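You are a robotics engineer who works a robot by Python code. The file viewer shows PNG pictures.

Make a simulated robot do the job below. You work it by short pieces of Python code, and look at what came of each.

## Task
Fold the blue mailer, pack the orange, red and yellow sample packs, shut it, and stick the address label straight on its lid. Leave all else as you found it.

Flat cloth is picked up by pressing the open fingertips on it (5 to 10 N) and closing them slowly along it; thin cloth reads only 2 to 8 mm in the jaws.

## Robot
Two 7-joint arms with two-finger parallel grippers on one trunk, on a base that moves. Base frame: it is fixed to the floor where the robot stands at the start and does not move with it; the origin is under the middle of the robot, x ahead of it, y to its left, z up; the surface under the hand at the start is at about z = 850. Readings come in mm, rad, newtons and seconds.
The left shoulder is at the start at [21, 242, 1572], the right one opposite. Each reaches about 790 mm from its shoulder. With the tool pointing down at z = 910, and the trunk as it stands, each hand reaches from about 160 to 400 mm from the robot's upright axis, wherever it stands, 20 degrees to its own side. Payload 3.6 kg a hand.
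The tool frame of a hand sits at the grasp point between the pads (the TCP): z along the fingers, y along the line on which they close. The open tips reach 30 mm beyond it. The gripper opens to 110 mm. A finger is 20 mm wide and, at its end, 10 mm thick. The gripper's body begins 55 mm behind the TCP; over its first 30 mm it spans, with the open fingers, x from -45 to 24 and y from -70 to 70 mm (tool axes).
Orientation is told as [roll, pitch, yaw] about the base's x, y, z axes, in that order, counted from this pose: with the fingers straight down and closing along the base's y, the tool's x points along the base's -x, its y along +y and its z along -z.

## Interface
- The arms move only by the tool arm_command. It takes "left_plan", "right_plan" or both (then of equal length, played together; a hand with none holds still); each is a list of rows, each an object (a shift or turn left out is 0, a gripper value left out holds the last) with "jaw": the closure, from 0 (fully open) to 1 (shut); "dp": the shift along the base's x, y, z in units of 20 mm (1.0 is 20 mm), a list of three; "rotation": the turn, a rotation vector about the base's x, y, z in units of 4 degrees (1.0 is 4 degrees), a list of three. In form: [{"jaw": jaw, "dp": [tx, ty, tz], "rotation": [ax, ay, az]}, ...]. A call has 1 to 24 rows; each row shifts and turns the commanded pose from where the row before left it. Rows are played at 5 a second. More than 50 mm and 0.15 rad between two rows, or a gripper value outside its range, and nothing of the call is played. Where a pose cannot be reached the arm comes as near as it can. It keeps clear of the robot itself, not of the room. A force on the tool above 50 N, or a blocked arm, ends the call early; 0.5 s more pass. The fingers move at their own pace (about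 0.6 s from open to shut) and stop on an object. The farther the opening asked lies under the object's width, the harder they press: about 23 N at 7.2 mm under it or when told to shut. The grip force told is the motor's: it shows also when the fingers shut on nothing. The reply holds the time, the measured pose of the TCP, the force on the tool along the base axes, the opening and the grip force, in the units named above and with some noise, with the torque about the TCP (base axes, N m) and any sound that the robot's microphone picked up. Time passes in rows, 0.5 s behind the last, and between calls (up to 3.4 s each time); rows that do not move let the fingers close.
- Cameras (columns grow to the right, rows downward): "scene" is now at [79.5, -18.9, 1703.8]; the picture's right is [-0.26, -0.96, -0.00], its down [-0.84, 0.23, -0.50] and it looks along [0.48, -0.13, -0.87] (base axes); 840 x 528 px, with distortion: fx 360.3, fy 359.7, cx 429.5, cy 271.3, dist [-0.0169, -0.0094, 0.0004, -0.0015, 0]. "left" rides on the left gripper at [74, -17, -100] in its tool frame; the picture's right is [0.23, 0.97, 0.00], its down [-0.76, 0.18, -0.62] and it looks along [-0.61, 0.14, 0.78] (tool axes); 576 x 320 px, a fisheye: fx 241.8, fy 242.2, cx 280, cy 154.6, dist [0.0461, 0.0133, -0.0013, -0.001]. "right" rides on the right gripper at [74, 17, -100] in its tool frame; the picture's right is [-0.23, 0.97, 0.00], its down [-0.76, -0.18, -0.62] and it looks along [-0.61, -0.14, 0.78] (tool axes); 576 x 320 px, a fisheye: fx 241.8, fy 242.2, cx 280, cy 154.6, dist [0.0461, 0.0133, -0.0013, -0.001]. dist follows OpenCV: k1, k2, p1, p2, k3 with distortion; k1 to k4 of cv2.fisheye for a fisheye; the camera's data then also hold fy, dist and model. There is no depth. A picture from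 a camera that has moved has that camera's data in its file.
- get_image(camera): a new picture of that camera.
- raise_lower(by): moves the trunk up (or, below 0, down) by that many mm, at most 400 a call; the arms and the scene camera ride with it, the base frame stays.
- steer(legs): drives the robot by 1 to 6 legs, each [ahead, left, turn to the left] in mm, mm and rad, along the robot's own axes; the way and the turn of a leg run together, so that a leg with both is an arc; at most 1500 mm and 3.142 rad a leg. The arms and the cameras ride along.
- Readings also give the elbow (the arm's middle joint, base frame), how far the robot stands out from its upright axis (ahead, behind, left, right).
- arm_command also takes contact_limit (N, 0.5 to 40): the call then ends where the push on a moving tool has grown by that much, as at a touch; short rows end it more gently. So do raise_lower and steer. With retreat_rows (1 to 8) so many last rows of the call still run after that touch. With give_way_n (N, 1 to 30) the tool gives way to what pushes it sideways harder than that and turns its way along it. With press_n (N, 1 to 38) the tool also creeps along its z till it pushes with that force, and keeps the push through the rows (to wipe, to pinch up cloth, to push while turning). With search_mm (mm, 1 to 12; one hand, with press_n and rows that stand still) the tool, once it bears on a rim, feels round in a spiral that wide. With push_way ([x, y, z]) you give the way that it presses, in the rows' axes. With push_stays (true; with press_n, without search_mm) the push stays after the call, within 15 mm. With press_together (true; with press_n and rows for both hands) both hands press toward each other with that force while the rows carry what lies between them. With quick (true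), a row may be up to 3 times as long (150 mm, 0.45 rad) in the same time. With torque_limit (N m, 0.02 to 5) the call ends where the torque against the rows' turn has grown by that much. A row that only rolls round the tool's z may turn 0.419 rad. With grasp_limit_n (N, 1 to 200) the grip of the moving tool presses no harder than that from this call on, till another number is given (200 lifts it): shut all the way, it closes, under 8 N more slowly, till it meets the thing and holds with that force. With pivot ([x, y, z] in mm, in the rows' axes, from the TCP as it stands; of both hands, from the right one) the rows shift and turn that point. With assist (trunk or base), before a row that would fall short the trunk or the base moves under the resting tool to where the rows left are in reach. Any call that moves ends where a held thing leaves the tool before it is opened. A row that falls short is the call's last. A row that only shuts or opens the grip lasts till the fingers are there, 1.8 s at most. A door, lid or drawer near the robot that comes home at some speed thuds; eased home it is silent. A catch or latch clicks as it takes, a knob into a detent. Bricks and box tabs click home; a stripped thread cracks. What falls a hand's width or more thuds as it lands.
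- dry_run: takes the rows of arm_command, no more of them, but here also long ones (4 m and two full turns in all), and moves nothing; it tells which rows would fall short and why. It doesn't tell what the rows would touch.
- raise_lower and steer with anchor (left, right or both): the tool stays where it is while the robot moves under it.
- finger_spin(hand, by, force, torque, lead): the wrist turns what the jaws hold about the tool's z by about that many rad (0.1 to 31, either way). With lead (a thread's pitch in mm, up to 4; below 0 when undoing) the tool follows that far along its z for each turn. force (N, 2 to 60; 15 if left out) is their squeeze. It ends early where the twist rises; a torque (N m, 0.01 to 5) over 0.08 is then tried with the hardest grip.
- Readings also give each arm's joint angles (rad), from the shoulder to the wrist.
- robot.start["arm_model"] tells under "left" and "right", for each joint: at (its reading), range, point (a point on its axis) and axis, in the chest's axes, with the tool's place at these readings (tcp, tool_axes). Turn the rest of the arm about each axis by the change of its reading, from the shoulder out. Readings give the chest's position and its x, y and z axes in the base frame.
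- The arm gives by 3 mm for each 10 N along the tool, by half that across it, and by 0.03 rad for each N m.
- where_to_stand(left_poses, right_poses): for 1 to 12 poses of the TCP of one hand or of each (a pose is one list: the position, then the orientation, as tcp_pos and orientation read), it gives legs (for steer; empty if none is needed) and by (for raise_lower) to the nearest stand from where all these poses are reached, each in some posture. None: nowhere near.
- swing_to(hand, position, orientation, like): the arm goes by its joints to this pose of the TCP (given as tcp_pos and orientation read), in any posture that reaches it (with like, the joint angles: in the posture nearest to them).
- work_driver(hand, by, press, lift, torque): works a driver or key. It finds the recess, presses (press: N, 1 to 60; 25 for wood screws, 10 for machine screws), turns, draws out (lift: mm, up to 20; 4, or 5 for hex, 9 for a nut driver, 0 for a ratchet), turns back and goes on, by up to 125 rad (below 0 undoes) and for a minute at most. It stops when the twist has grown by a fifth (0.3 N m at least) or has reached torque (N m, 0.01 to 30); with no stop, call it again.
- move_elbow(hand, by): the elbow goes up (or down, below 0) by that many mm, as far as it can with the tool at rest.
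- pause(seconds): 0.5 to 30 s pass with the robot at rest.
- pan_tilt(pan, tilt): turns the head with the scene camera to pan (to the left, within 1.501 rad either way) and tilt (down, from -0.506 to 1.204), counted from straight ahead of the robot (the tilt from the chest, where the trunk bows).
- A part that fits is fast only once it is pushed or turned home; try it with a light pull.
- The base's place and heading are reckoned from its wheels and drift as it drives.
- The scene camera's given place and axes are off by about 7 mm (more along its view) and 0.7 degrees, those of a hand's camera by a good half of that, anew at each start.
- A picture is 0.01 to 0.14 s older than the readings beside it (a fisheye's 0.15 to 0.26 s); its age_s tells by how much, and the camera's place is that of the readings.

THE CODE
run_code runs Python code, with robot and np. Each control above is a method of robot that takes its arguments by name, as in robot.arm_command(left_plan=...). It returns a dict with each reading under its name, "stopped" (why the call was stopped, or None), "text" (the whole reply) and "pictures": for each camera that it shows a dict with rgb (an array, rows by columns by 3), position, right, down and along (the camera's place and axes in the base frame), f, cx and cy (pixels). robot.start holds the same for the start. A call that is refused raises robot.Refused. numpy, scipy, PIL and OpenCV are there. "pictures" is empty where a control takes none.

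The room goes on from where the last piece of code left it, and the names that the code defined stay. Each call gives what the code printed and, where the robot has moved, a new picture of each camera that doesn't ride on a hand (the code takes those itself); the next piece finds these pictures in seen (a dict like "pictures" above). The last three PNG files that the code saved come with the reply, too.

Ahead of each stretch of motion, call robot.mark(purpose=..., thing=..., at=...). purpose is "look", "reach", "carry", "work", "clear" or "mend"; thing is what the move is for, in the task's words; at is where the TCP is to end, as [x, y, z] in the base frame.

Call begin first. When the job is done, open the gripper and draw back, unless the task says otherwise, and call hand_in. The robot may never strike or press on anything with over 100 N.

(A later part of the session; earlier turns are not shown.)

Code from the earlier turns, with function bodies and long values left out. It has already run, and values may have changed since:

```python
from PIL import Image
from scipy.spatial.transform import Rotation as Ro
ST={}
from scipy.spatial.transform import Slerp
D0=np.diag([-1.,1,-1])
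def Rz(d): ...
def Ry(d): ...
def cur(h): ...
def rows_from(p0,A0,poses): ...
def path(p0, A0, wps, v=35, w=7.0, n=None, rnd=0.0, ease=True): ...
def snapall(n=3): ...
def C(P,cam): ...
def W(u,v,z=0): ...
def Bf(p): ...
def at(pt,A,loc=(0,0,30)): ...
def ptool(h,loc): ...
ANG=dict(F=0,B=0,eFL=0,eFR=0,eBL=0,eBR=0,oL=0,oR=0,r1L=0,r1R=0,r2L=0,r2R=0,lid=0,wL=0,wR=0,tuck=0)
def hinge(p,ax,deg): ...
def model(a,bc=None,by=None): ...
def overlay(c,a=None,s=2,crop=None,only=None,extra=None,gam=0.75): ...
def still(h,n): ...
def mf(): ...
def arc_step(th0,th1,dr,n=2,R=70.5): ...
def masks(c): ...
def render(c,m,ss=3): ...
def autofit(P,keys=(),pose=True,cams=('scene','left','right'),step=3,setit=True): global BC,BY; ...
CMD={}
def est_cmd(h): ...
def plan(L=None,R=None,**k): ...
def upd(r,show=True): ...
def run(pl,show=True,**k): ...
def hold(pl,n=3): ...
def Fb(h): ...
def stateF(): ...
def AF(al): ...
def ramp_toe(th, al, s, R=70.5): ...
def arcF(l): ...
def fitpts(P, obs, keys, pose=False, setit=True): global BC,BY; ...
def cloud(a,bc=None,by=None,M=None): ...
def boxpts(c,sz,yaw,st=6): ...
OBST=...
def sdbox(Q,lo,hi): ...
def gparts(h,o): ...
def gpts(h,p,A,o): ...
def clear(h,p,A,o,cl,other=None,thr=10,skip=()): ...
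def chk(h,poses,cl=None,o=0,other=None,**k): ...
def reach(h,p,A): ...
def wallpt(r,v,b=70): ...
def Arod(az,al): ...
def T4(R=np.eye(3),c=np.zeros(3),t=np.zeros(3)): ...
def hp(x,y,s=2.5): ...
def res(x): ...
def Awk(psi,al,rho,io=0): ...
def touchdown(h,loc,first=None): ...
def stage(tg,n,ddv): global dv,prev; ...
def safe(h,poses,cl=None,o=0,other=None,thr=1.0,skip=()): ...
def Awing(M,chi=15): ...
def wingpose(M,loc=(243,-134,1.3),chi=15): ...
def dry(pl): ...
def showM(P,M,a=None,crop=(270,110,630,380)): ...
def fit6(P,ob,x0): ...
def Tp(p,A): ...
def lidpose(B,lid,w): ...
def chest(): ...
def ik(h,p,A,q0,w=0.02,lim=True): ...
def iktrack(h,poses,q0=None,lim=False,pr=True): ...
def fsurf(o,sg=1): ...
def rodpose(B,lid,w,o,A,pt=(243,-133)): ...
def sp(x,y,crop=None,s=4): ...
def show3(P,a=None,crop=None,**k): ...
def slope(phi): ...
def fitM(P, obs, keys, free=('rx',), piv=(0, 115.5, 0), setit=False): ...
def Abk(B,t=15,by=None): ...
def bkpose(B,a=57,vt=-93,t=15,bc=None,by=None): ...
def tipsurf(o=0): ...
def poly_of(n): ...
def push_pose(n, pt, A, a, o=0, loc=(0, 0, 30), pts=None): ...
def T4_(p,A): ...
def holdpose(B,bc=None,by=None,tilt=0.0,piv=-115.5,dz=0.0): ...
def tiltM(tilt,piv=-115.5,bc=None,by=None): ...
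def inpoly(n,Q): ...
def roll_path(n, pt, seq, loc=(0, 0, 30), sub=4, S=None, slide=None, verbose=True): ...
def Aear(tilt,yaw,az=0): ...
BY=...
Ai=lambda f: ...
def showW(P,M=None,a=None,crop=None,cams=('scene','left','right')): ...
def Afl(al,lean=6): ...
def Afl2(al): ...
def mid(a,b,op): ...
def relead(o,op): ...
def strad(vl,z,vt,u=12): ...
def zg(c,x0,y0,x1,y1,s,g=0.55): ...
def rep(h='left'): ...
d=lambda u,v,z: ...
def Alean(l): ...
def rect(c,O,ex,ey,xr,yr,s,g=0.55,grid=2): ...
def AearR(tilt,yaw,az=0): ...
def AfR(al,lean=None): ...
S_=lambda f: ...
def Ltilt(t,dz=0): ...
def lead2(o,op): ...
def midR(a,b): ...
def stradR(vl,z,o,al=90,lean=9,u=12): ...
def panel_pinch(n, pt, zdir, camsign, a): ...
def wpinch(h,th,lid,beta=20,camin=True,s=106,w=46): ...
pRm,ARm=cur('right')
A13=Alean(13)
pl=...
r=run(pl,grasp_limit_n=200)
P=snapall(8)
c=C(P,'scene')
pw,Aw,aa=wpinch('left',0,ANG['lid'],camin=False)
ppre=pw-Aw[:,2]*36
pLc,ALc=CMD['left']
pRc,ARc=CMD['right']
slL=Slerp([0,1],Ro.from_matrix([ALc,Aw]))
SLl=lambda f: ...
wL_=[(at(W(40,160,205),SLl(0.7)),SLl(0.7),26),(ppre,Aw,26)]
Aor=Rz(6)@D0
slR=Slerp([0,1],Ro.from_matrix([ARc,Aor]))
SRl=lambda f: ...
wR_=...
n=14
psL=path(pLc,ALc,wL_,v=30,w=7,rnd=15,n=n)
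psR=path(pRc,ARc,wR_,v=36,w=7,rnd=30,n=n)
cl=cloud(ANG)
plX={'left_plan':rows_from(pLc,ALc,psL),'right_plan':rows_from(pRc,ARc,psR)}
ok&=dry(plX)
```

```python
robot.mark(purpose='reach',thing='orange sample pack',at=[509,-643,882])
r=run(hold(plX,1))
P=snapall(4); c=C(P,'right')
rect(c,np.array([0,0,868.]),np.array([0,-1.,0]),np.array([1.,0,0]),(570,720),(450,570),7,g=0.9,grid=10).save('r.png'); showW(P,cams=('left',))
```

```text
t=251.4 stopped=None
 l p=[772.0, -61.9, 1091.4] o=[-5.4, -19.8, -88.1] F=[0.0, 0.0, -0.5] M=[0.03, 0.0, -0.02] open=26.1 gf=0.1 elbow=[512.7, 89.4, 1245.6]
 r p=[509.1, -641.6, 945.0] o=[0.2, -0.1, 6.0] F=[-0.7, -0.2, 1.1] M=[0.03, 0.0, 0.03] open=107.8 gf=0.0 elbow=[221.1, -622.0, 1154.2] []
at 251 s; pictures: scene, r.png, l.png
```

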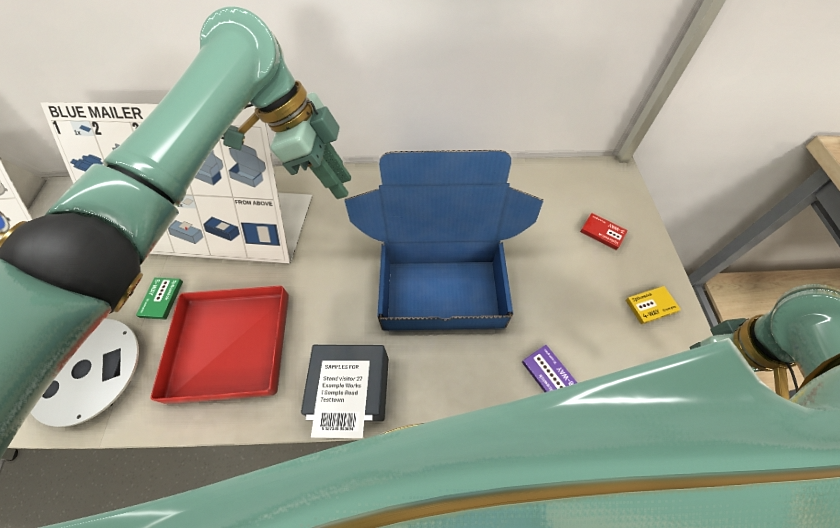

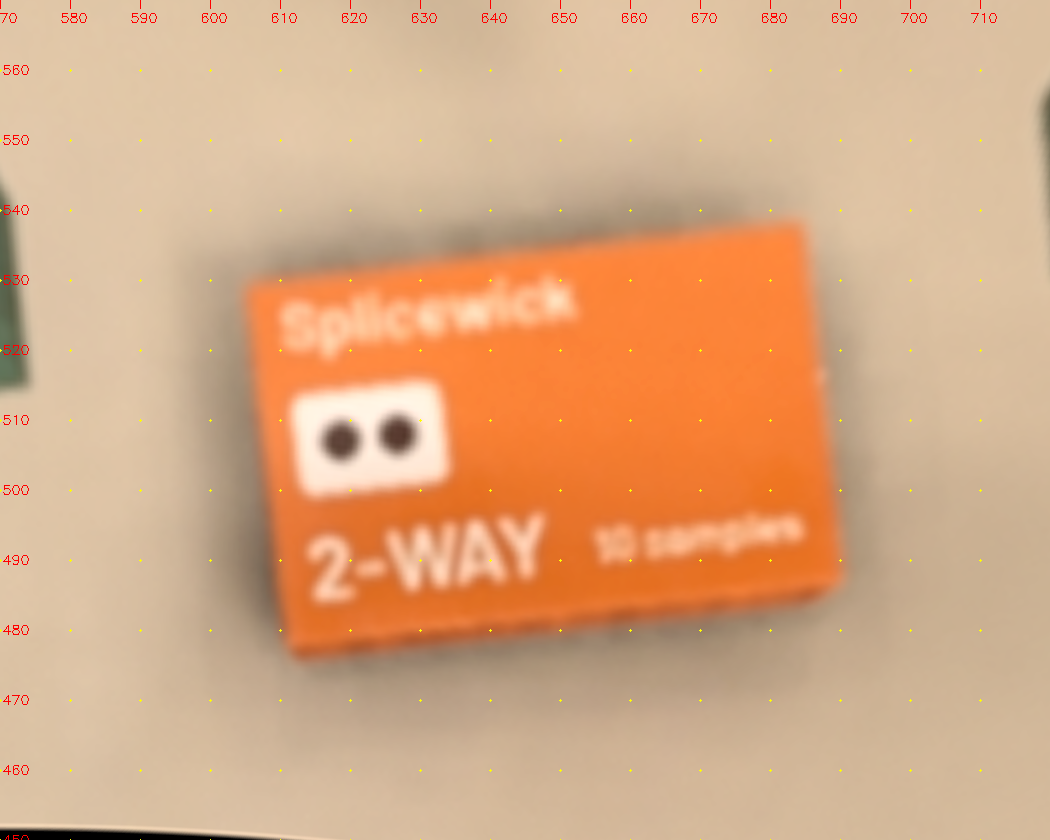

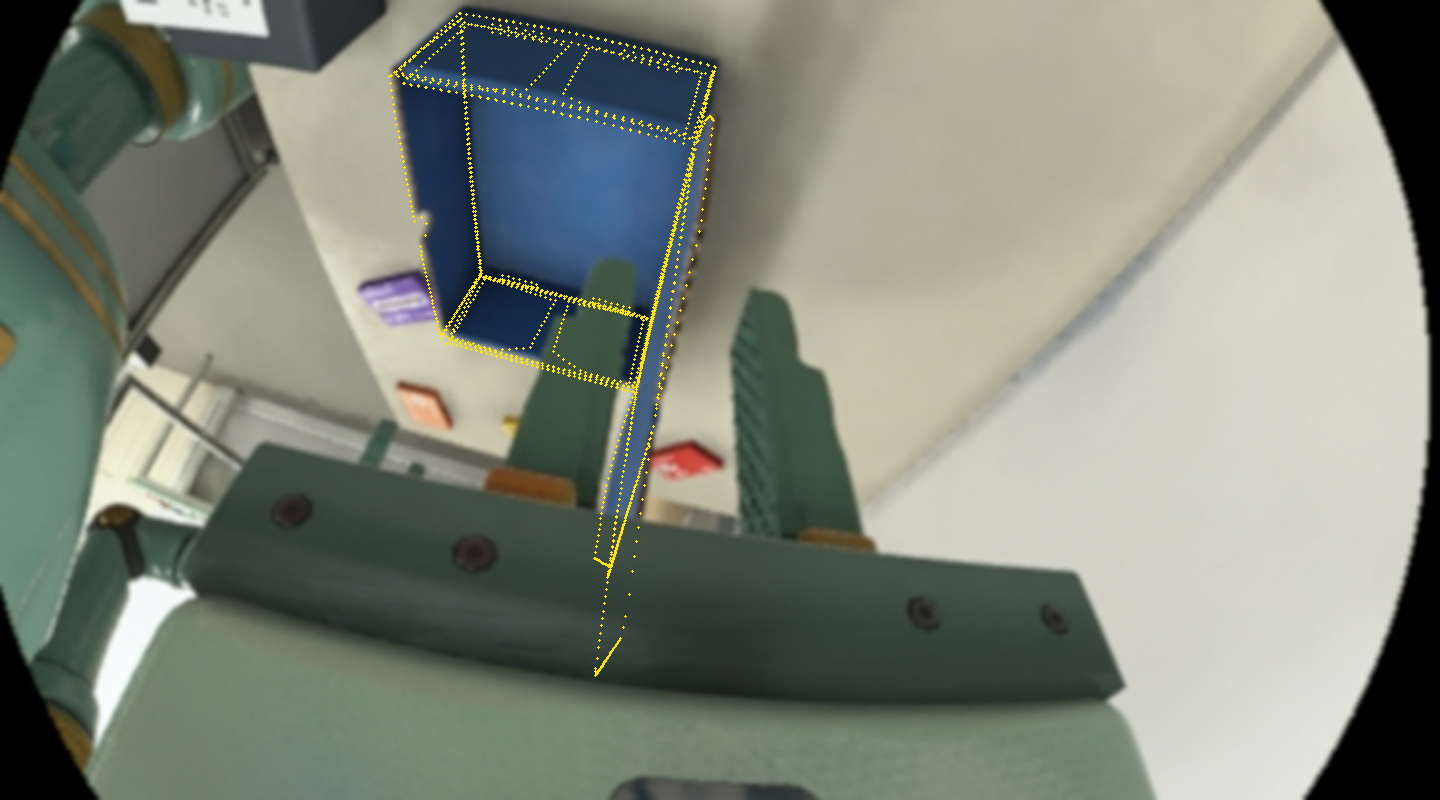

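```python
def pick(xy,A,zt=852.8,via=None):
    pg=at([xy[0],xy[1],zt],A); wp=[(pg+[0,0,30],A,108),(pg,A,108)]
    ps=path(*CMD['right'],wp,v=20,rnd=5); pl={'right_plan':rows_from(*CMD['right'],ps)+[{'jaw':1.0}]}
    if not dry(pl): return None
    r=run(hold(pl,1)); return r
def carry_poses(Ap,v,u=-3,zrel=4.8):
    p0,A0=CMD['right']; sl=Slerp([0,1],Ro.from_matrix([A0,Ap])); S=lambda f: sl([f])[0].as_matrix()
    t0=p0+A0@[0,0,30]; t1=W(-25,min(v-50,-150),100)
    wp=[(at(t0+[0,4,42],S(0.05)),S(0.05),None),(at(t0*0.5+t1*0.5+[0,0,38],S(0.5)),S(0.5),None),(at(t1,S(0.9)),S(0.9),None),(at(W(u-2,v,92),Ap),Ap,None),(at(W(u,v,22),Ap),Ap,None)]
    ps=path(p0,A0,wp,v=36,w=7.5,rnd=14); return ps+[(at(W(u,v,11),Ap),Ap,None),(at(W(u,v,zrel),Ap),Ap,None)]
def packclear(ps,cl,A_rel):
    # smallest gap between a held pack and the mailer
    best=(1e9,)
    for i,(p,A,_) in enumerate(ps):
        for n,Q in cl.items():
            if n=='base': continue
            q=(Q-(p+A@[0,0,30]))@(A@A_rel); dd=sdbox(q,[-28,-43,-17],[28,43,3]).min()
            best=min(best,(round(dd,1),n,i))
    return best
Aor=Rz(6.3)@D0
r=pick((509,-648),Aor)
Ap=Rz(BY+90)@D0
ps=carry_poses(Ap,58); OB0=dict(OBST); OBST.pop('orange')
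print(safe('right',ps[:-2],cloud(ANG),o=84,thr=6,other=('left',*cur('left'),26)),packclear(ps,cloud(ANG),np.eye(3)))
plC={'right_plan':rows_from(*CMD['right'],ps)}; dry(plC); iktrack('right',ps[::5]+[ps[-1]])
P=snapall(2); Image.fromarray(P['right']['rgb']).resize((1152,640)).save('r.png')
```

```text
5 rows: every row is in reach
t=253.5 stopped=None
 l p=[771.9, -61.9, 1091.4] o=[-5.3, -19.8, -87.9] F=[-0.38, 0.19, 0.09] M=[-0.02, 0.02, 0.0] open=26.1 gf=0.0 elbow=[512.7, 89.4, 1245.6]
 r p=[508.4, -648.3, 883.4] o=[-0.2, 0.1, 6.2] F=[-0.07, -0.17, 0.05] M=[-0.03, 0.0, -0.03] open=82.8 gf=23.9 elbow=[230.4, -604.8, 1138.9] []
True (np.float64(20.2), 'rR', 14)
24 rows: every row is in reach
[-0.69  0.37  0.57  1.97  1.17 -1.76  0.34] 0.0 0.0 [ 227. -609. 1145.]
[-0.55  0.56  0.3   2.2   1.32 -2.05  0.4 ] 0.0 0.0 [ 288. -641. 1143.]
[-0.06  0.53 -0.15  2.12  1.45 -2.41  0.34] 0.0 0.0 [ 402. -590. 1102.]
[ 0.27  0.23 -0.46  1.86  1.37 -2.56  0.33] 0.0 0.0 [ 467. -474. 1083.]
[ 0.45  0.06 -0.7   1.43  1.03 -2.11  0.08] 0.0 0.0 [ 500. -406. 1098.]
[ 0.45  0.07 -0.74  1.31  0.95 -1.93 -0.01] 0.0 0.0 [ 502. -406. 1099.]
at 254 s; pictures: scene, r.png
```

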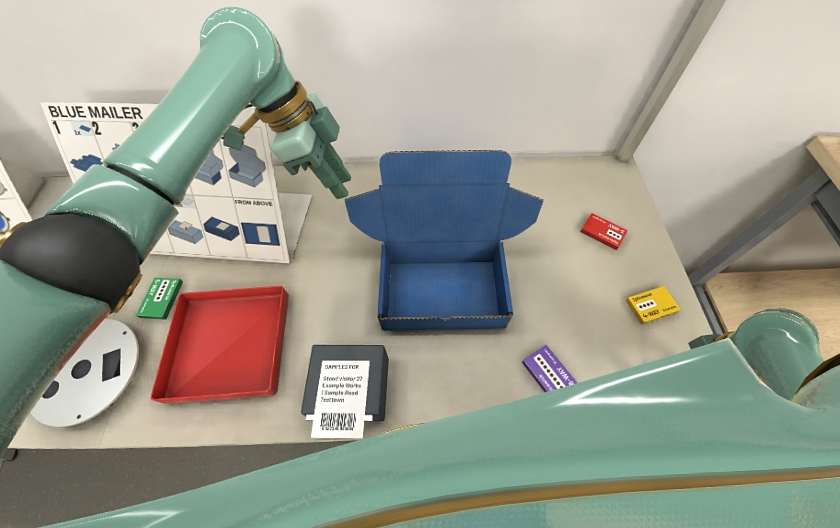

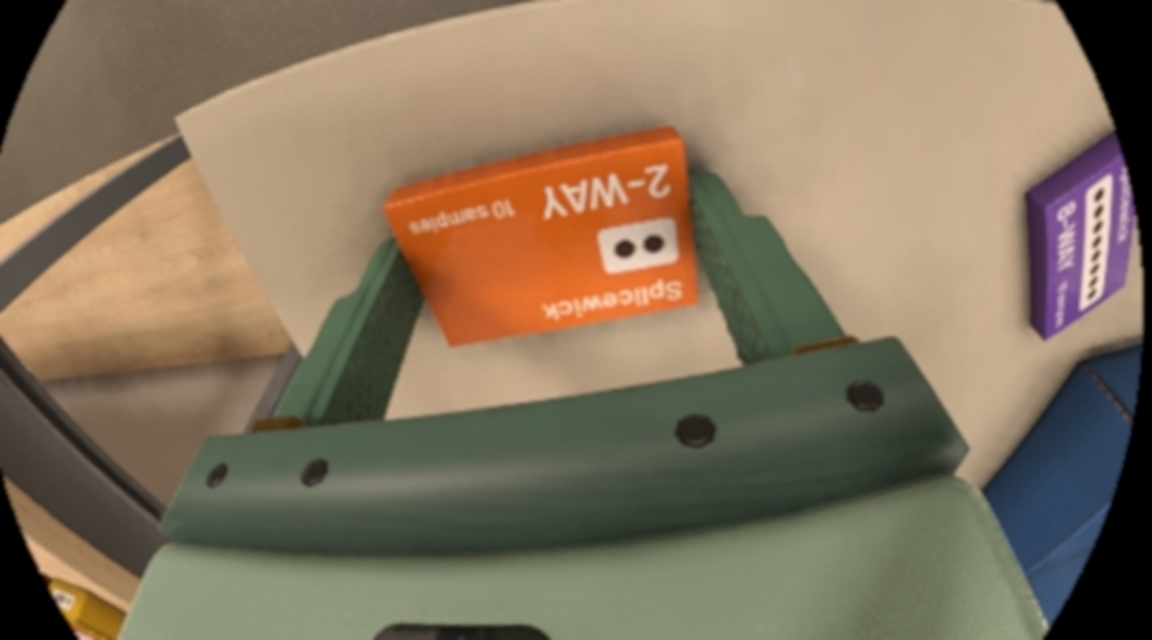

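```python
robot.mark(purpose='carry',thing='orange sample pack',at=ps[-1][0].tolist())
r=run(plC)
print(Bf(ptool('right',(0,0,30))).round(1))
P=snapall(2); showW(P,cams=('right','left'))
```

```text
t=258.7 stopped=None
 l p=[772.0, -61.9, 1091.6] o=[-5.3, -19.8, -87.9] F=[-0.3, -0.1, 0.3] M=[0.02, 0.01, -0.05] open=26.1 gf=0.2 elbow=[512.7, 89.4, 1245.6]
 r p=[677.8, -179.0, 886.4] o=[-0.1, -0.1, 90.6] F=[-0.3, -0.7, 2.1] M=[-0.08, 0.03, 0.0] open=82.8 gf=23.3 elbow=[509.9, -409.5, 1100.5] []
[-3.5 56.8  6.1]
at 259 s; pictures: scene, r.png, l.png
```

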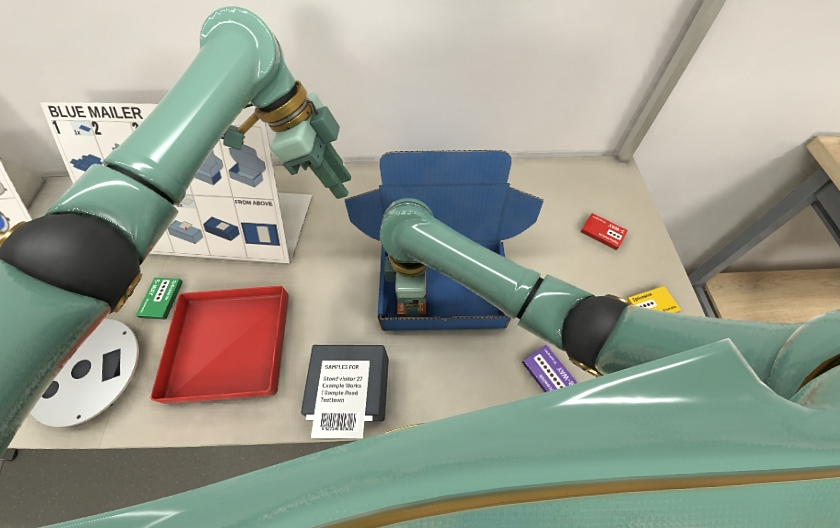

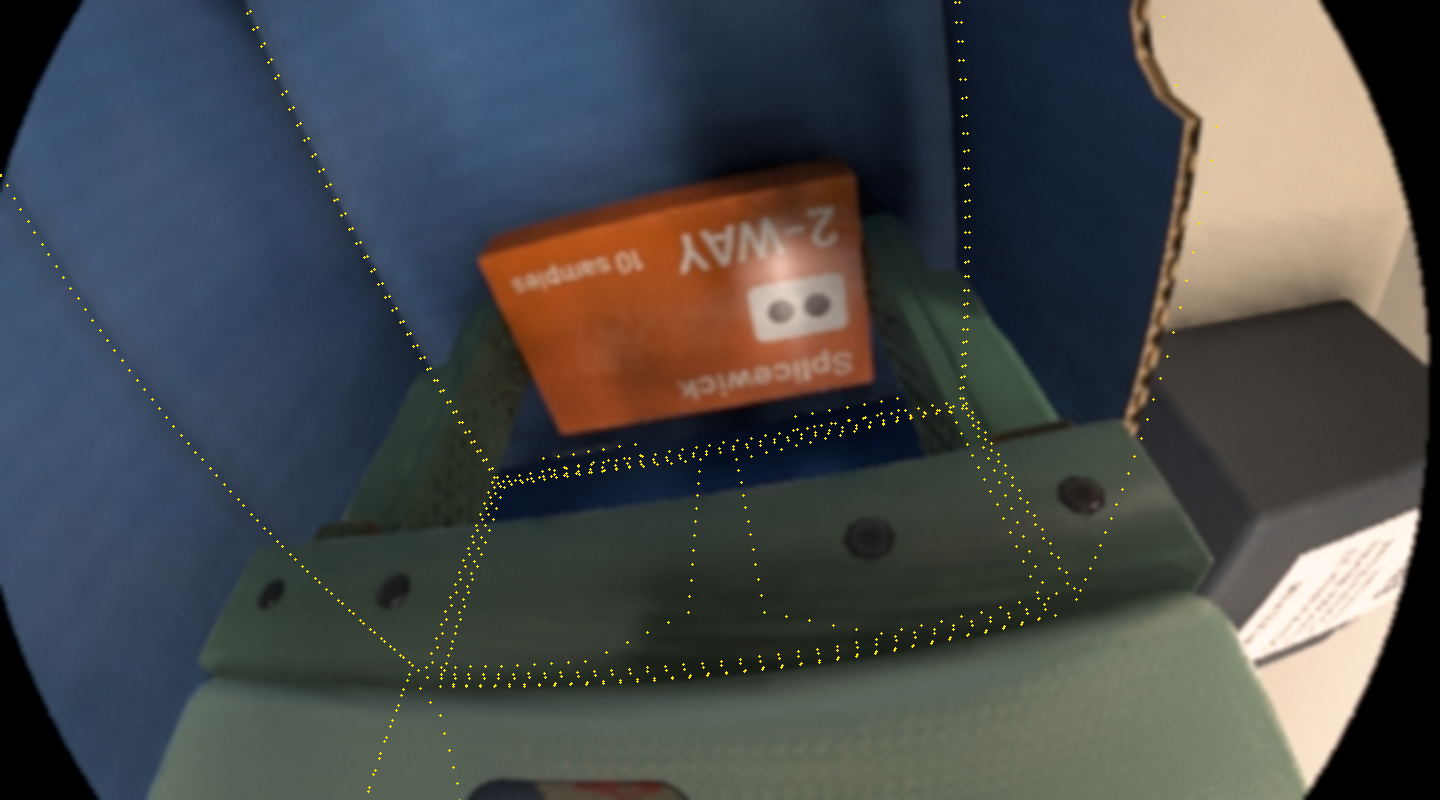

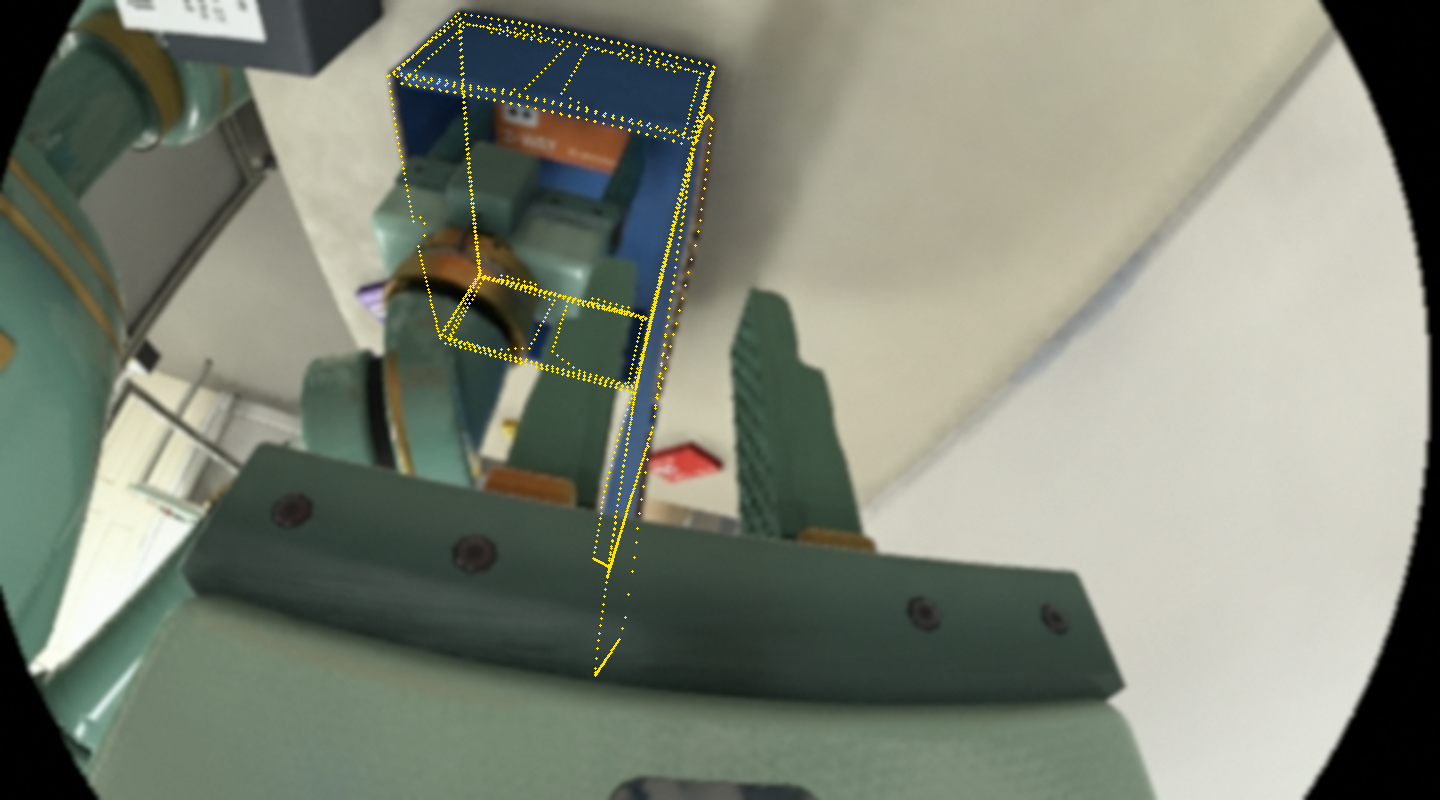

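```python
Ard=Rz(145)@Ry(10)@D0
print(Ard[:,2].round(2),reach('right',at([832,-593,853],Rz(145)@D0),Rz(145)@D0),reach('right',at([832,-593,853],Ard),Ard))
def leave_to(v,xy,A,zt=912,u=-3,via=None):
    p0,A0=CMD['right']; sl=Slerp([0,1],Ro.from_matrix([A0,A])); S=lambda f: sl([f])[0].as_matrix()
    wp=[(p0+[0,0,60],A0,None),(at(W(u-5,v-10,96),A0),A0,None),(at(W(-22,-170,100),S(0.25)),S(0.25),108),(at(via,S(0.8)),S(0.8),108),(at([xy[0],xy[1],zt],A),A,108)]
    return [(p0,A0,93),(p0+[0,0,4],A0,93)]+path(p0+[0,0,4],A0,wp,v=38,w=7.5,rnd=16)
ps=leave_to(58,(826,-589),Ard,via=[740,-530,935])
ok=safe('right',ps[2:],cloud(ANG),o=93,thr=5,other=('left',*cur('left'),26))
pl={'right_plan':rows_from(*CMD['right'],ps)}; ok&=dry(pl); iktrack('right',ps[::6]+[ps[-1]])
if ok:
    robot.mark(purpose='clear',thing='orange sample pack',at=ps[6][0].tolist())
    r=run({'right_plan':pl['right_plan'][:2]})
    robot.mark(purpose='reach',thing='red sample pack',at=[832,-593,883])
    r=run(hold({'right_plan':pl['right_plan'][2:]},1))
    P=snapall(4); c=C(P,'right')
    rect(c,np.array([0,0,866.]),np.array([0,-1.,0]),np.array([1.,0,0]),(520,670),(770,895),7,g=0.9,grid=10).save('r.png')
```

```text
[ 0.14 -0.1  -0.98] 581.6057887290633 552.7456285577734
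20 rows: every row is in reach
[ 0.47  0.09 -0.79  1.31  0.99 -1.91  0.01] 0.0 0.0 [ 508. -410. 1102.]
[ 0.49  0.37 -0.8   1.79  1.44 -2.32  0.32] 0.0 0.0 [ 528. -495. 1117.]
[ 0.21  0.84 -0.51  1.98  1.43 -2.04 -0.38] 0.0 0.0 [ 477. -641. 1164.]
[ 0.38  0.89 -0.47  1.38  1.28 -1.61 -1.6 ] 0.0 0.0 [ 511. -643. 1190.]
[ 0.43  0.86 -0.48  1.28  1.26 -1.57 -1.71] 0.0 0.0 [ 520. -636. 1189.]
t=259.7 stopped=None
 l p=[772.3, -61.9, 1091.4] o=[-5.3, -19.8, -87.9] F=[0.1, -0.2, -0.3] M=[0.01, 0.01, 0.01] open=26.1 gf=0.0 elbow=[512.7, 89.4, 1245.6]
 r p=[679.0, -177.8, 889.9] o=[-0.1, -0.2, 90.5] F=[-0.3, -0.4, -0.5] M=[-0.03, -0.03, 0.0] open=92.6 gf=0.0 elbow=[509.9, -409.5, 1100.5] []
t=263.9 stopped=None
 l p=[772.2, -61.9, 1091.4] o=[-5.3, -19.8, -87.9] F=[-0.1, 0.4, 0.1] M=[0.02, 0.01, -0.01] open=26.1 gf=0.1 elbow=[512.7, 89.4, 1245.6]
 r p=[822.6, -585.1, 944.0] o=[0.1, 10.0, 145.1] F=[0.6, -0.1, 0.6] M=[-0.02, 0.04, 0.04] open=107.6 gf=0.1 elbow=[510.4, -615.1, 1163.1] []
at 264 s; pictures: scene, r.png
```

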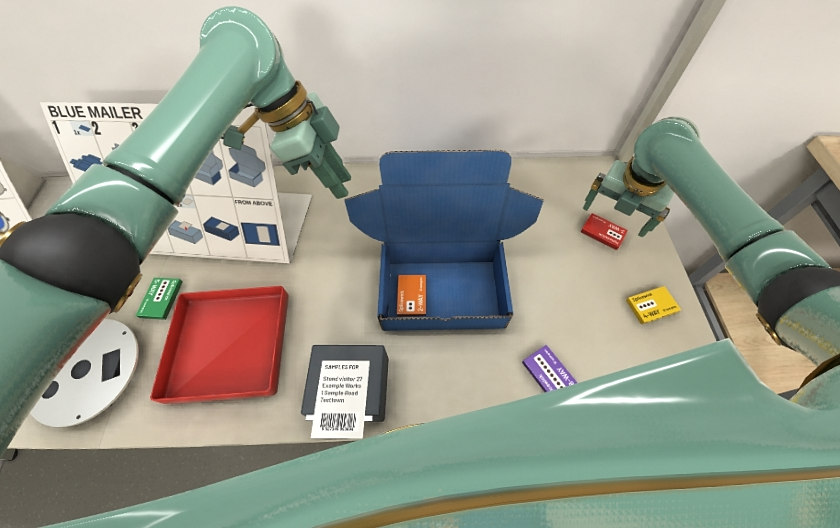

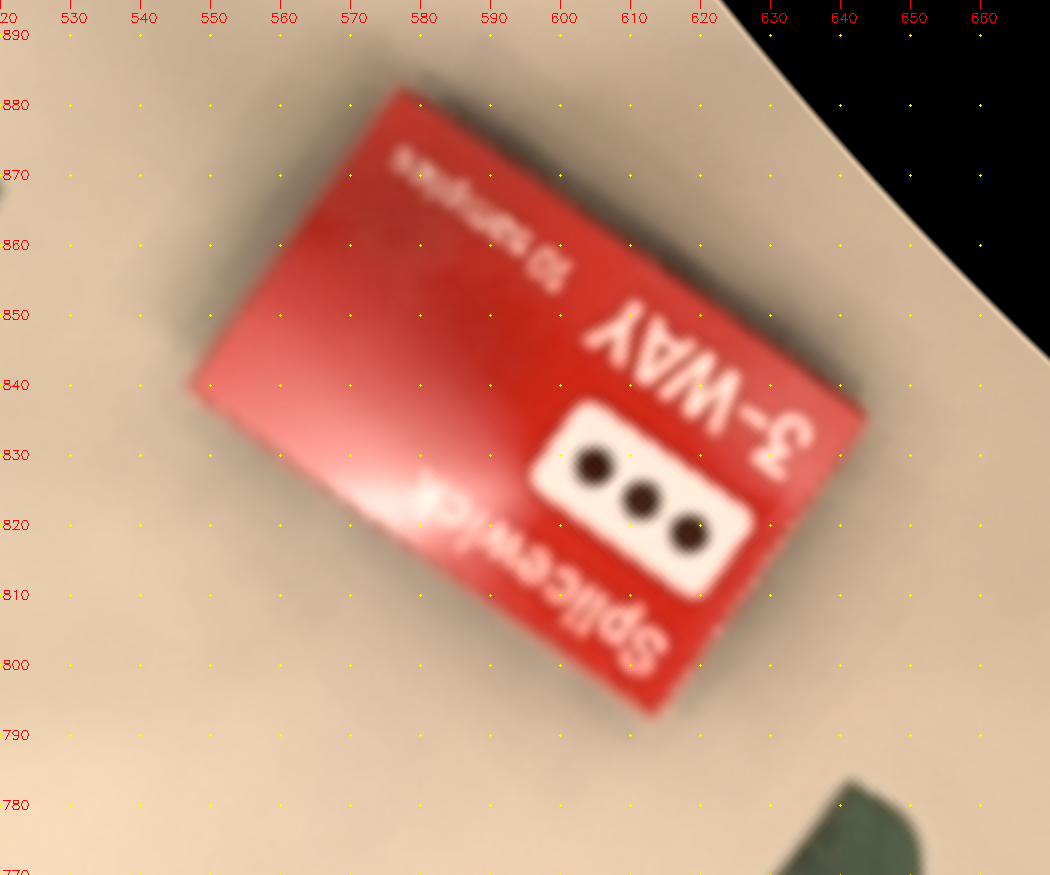

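```python
Ard=Rz(144.6)@Ry(10)@D0
r=pick((837.3,-595.3),Ard,zt=853.8)
Ap=Rz(BY+90)@Ry(10)@D0
p0,A0=CMD['right']; sl=Slerp([0,1],Ro.from_matrix([A0,Ap])); S=lambda f: sl([f])[0].as_matrix(); t0=p0+A0@[0,0,30]
wp=[(at(t0+[-6,4,40],S(0.05)),S(0.05),None),(at([715,-500,945],S(0.6)),S(0.6),None),(at(W(-15,-160,100),Ap),Ap,None),(at(W(-6,-4,94),Ap),Ap,None),(at(W(-3,-1,22),Ap),Ap,None)]
ps=path(p0,A0,wp,v=38,w=7.5,rnd=16)+[(at(W(-3,-1,12),Ap),Ap,None),(at(W(-3,-1,5.9),Ap),Ap,None)]
OBST.pop('red')
ok=safe('right',ps[1:-2],cloud(ANG),o=84,thr=6,other=('left',*cur('left'),26)); print(packclear(ps,cloud(ANG),D0.T@Ry(-10)@D0))
plC={'right_plan':rows_from(*CMD['right'],ps)}; ok&=dry(plC)
if ok and 78<ST['right_opening']<88:
    robot.mark(purpose='carry',thing='red sample pack',at=ps[-1][0].tolist())
    r=run(plC); print(Bf(ptool('right',(0,0,30))).round(1))
    P=snapall(2); showW(P,cams=('right',))
```

```text
5 rows: every row is in reach
t=266.3 stopped=None
 l p=[772.5, -62.0, 1091.4] o=[-5.3, -19.8, -87.9] F=[0.16, 0.0, -0.05] M=[-0.03, -0.02, 0.01] open=26.1 gf=0.1 elbow=[512.7, 89.4, 1245.6]
 r p=[832.6, -592.2, 883.1] o=[-0.1, 10.0, 144.7] F=[-0.25, -0.16, 0.03] M=[0.0, 0.02, 0.02] open=82.8 gf=22.6 elbow=[528.9, -586.7, 1153.6] []
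(np.float64(20.1), 'rR', 11)
19 rows: every row is in reach
t=270.6 stopped=None
 l p=[772.3, -61.8, 1091.4] o=[-5.3, -19.8, -87.9] F=[0.3, -0.5, 0.3] M=[0.02, -0.01, 0.01] open=26.1 gf=0.1 elbow=[512.7, 89.4, 1245.6]
 r p=[679.5, -232.3, 884.7] o=[-0.1, 10.0, 90.6] F=[-0.1, 0.3, 0.5] M=[-0.02, -0.04, 0.0] open=82.8 gf=22.6 elbow=[535.9, -447.8, 1111.9] []
[-2.4 -1.7  4.9]
at 271 s; pictures: scene, r.png
```

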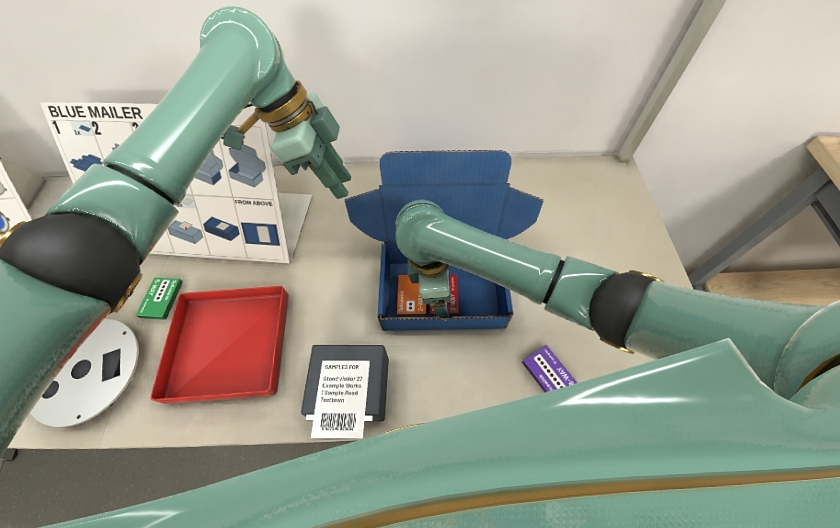

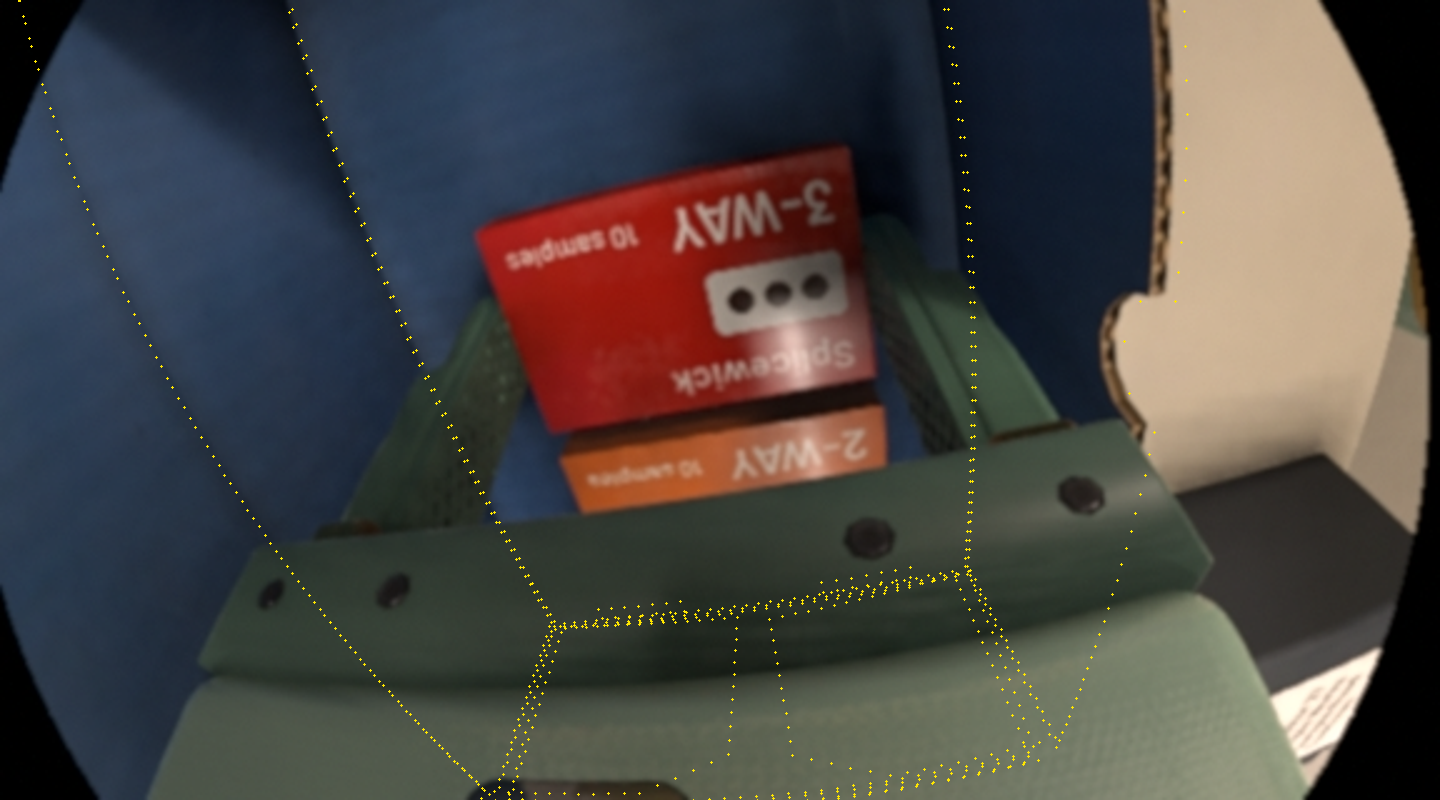

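```python
Ay=Rz(17)@D0
p0,A0=CMD['right']; sl=Slerp([0,1],Ro.from_matrix([A0,Ay])); S=lambda f: sl([f])[0].as_matrix()
wp=[(p0+[0,0,60],A0,None),(at(W(-8,-12,96),A0),A0,None),(at(W(-25,-170,100),S(0.35)),S(0.35),108),(at([654,-600,930],S(0.9)),S(0.9),108),(at([654,-645,910],Ay),Ay,108)]
ps=[(p0,A0,93),(p0+[0,0,4],A0,93)]+path(p0+[0,0,4],A0,wp,v=38,w=7.5,rnd=16)
ok=safe('right',ps[2:],cloud(ANG),o=93,thr=5,other=('left',*cur('left'),26))
pl={'right_plan':rows_from(*CMD['right'],ps)}; ok&=dry(pl)
if ok:
    robot.mark(purpose='clear',thing='red sample pack',at=ps[5][0].tolist())
    r=run({'right_plan':pl['right_plan'][:2]},show=False)
    robot.mark(purpose='reach',thing='yellow sample pack',at=[654,-647,883])
    r=run(hold({'right_plan':pl['right_plan'][2:]},1))
    P=snapall(4); c=C(P,'right')
    rect(c,np.array([0,0,863.]),np.array([0,-1.,0]),np.array([1.,0,0]),(575,725),(595,715),7,g=0.9,grid=10).save('r.png')
```

```text
18 rows: every row is in reach
t=275.5 stopped=None
 l p=[772.3, -61.9, 1091.5] o=[-5.3, -19.8, -87.9] F=[-0.6, 0.3, -0.5] M=[0.0, -0.05, -0.01] open=26.1 gf=0.0 elbow=[512.7, 89.4, 1245.6]
 r p=[653.5, -645.4, 939.1] o=[0.3, 0.0, 17.1] F=[-0.1, 0.9, 1.0] M=[0.03, -0.01, 0.04] open=107.8 gf=0.0 elbow=[400.6, -726.6, 1251.1] []
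at 276 s; pictures: scene, r.png
```

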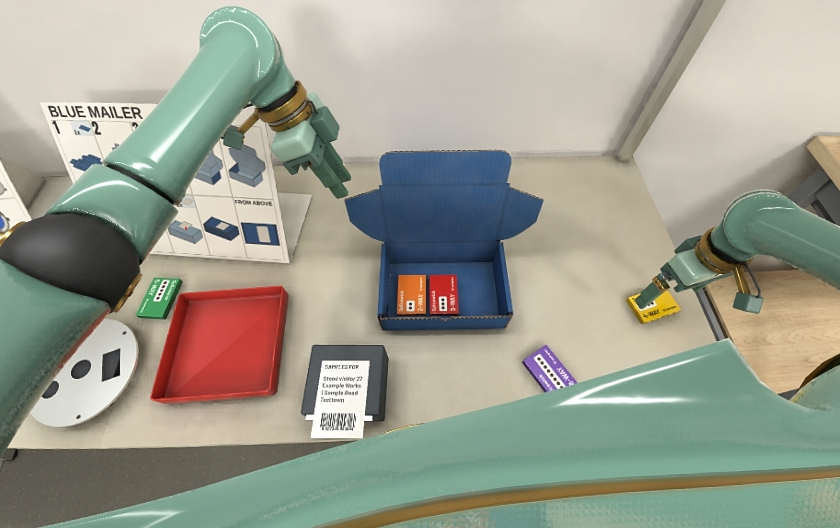

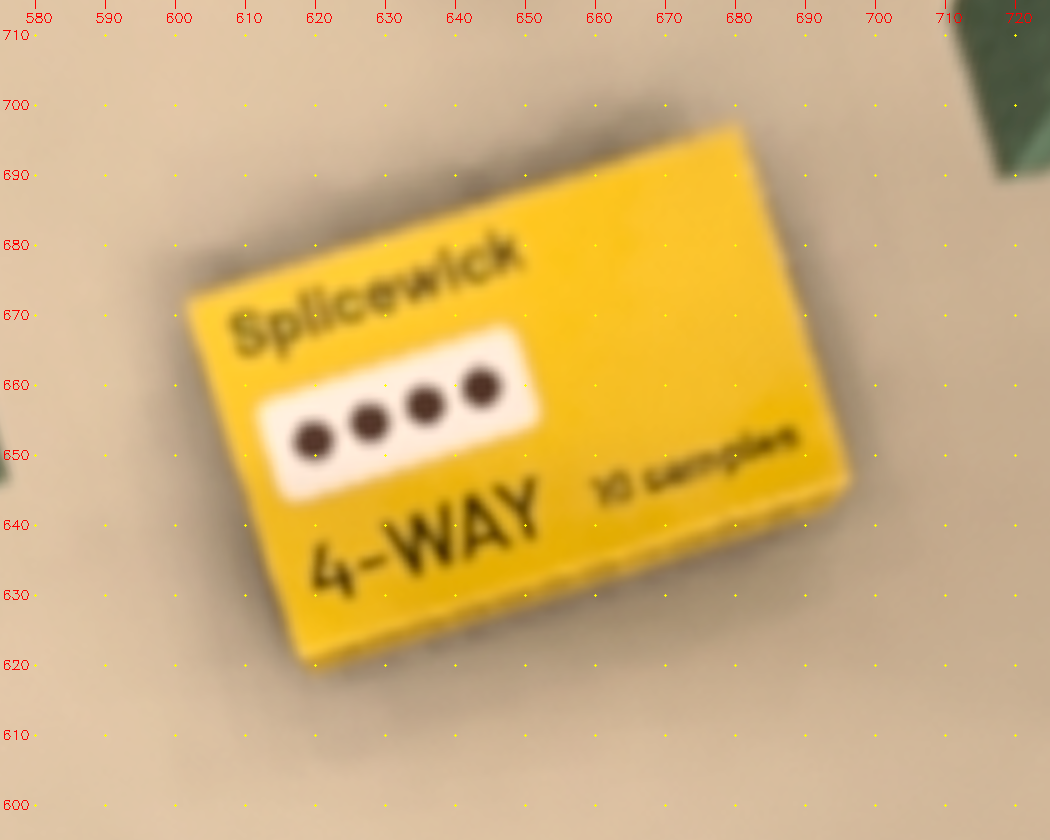

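```python
Ay=Rz(17.7)@D0
r=pick((659.3,-649),Ay,zt=853)
Ap=Rz(BY+90)@D0
p0,A0=CMD['right']; sl=Slerp([0,1],Ro.from_matrix([A0,Ap])); S=lambda f: sl([f])[0].as_matrix(); t0=p0+A0@[0,0,30]
wp=[(at(t0+[0,6,40],S(0.08)),S(0.08),None),(at([660,-520,942],S(0.6)),S(0.6),None),(at(W(-15,-160,100),Ap),Ap,None),(at(W(-5,-62,96),Ap),Ap,None),(at(W(-3,-59.5,22),Ap),Ap,None)]
ps=path(p0,A0,wp,v=38,w=7.5,rnd=14)+[(at(W(-3,-59.5,12),Ap),Ap,None),(at(W(-3,-59.5,5.3),Ap),Ap,None)]
OBST.pop('yellow')
ok=safe('right',ps[1:-2],cloud(ANG),o=84,thr=6,other=('left',*cur('left'),26)); print(packclear(ps,cloud(ANG),np.eye(3)))
plC={'right_plan':rows_from(*CMD['right'],ps)}; ok&=dry(plC)
if ok and 78<ST['right_opening']<88:
    robot.mark(purpose='carry',thing='yellow sample pack',at=ps[-1][0].tolist())
    r=run(plC); print(Bf(ptool('right',(0,0,30))).round(1))
    P=snapall(4); showW(P)
```

```text
5 rows: every row is in reach
t=277.7 stopped=None
 l p=[772.3, -62.1, 1091.5] o=[-5.3, -19.8, -87.9] F=[0.15, 0.18, 0.06] M=[0.02, 0.01, 0.01] open=26.1 gf=0.0 elbow=[512.7, 89.4, 1245.6]
 r p=[660.1, -647.6, 883.5] o=[-0.1, 0.1, 17.7] F=[-0.48, 0.41, 0.01] M=[-0.01, 0.02, 0.01] open=82.9 gf=22.7 elbow=[407.2, -701.1, 1204.0] []
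(np.float64(19.6), 'iR', 14)
19 rows: every row is in reach
t=281.9 stopped=None
 l p=[772.2, -61.8, 1091.5] o=[-5.3, -19.8, -87.9] F=[0.3, 0.7, 0.2] M=[0.03, 0.01, 0.01] open=26.1 gf=0.1 elbow=[512.7, 89.4, 1245.6]
 r p=[679.4, -294.5, 886.1] o=[-0.2, -0.1, 90.5] F=[0.8, 0.2, 3.3] M=[-0.11, -0.01, 0.01] open=82.9 gf=23.2 elbow=[503.8, -525.9, 1112.0] []
[ -3.  -58.7   5.8]
at 282 s; pictures: scene, s.png, l.png, r.png
```

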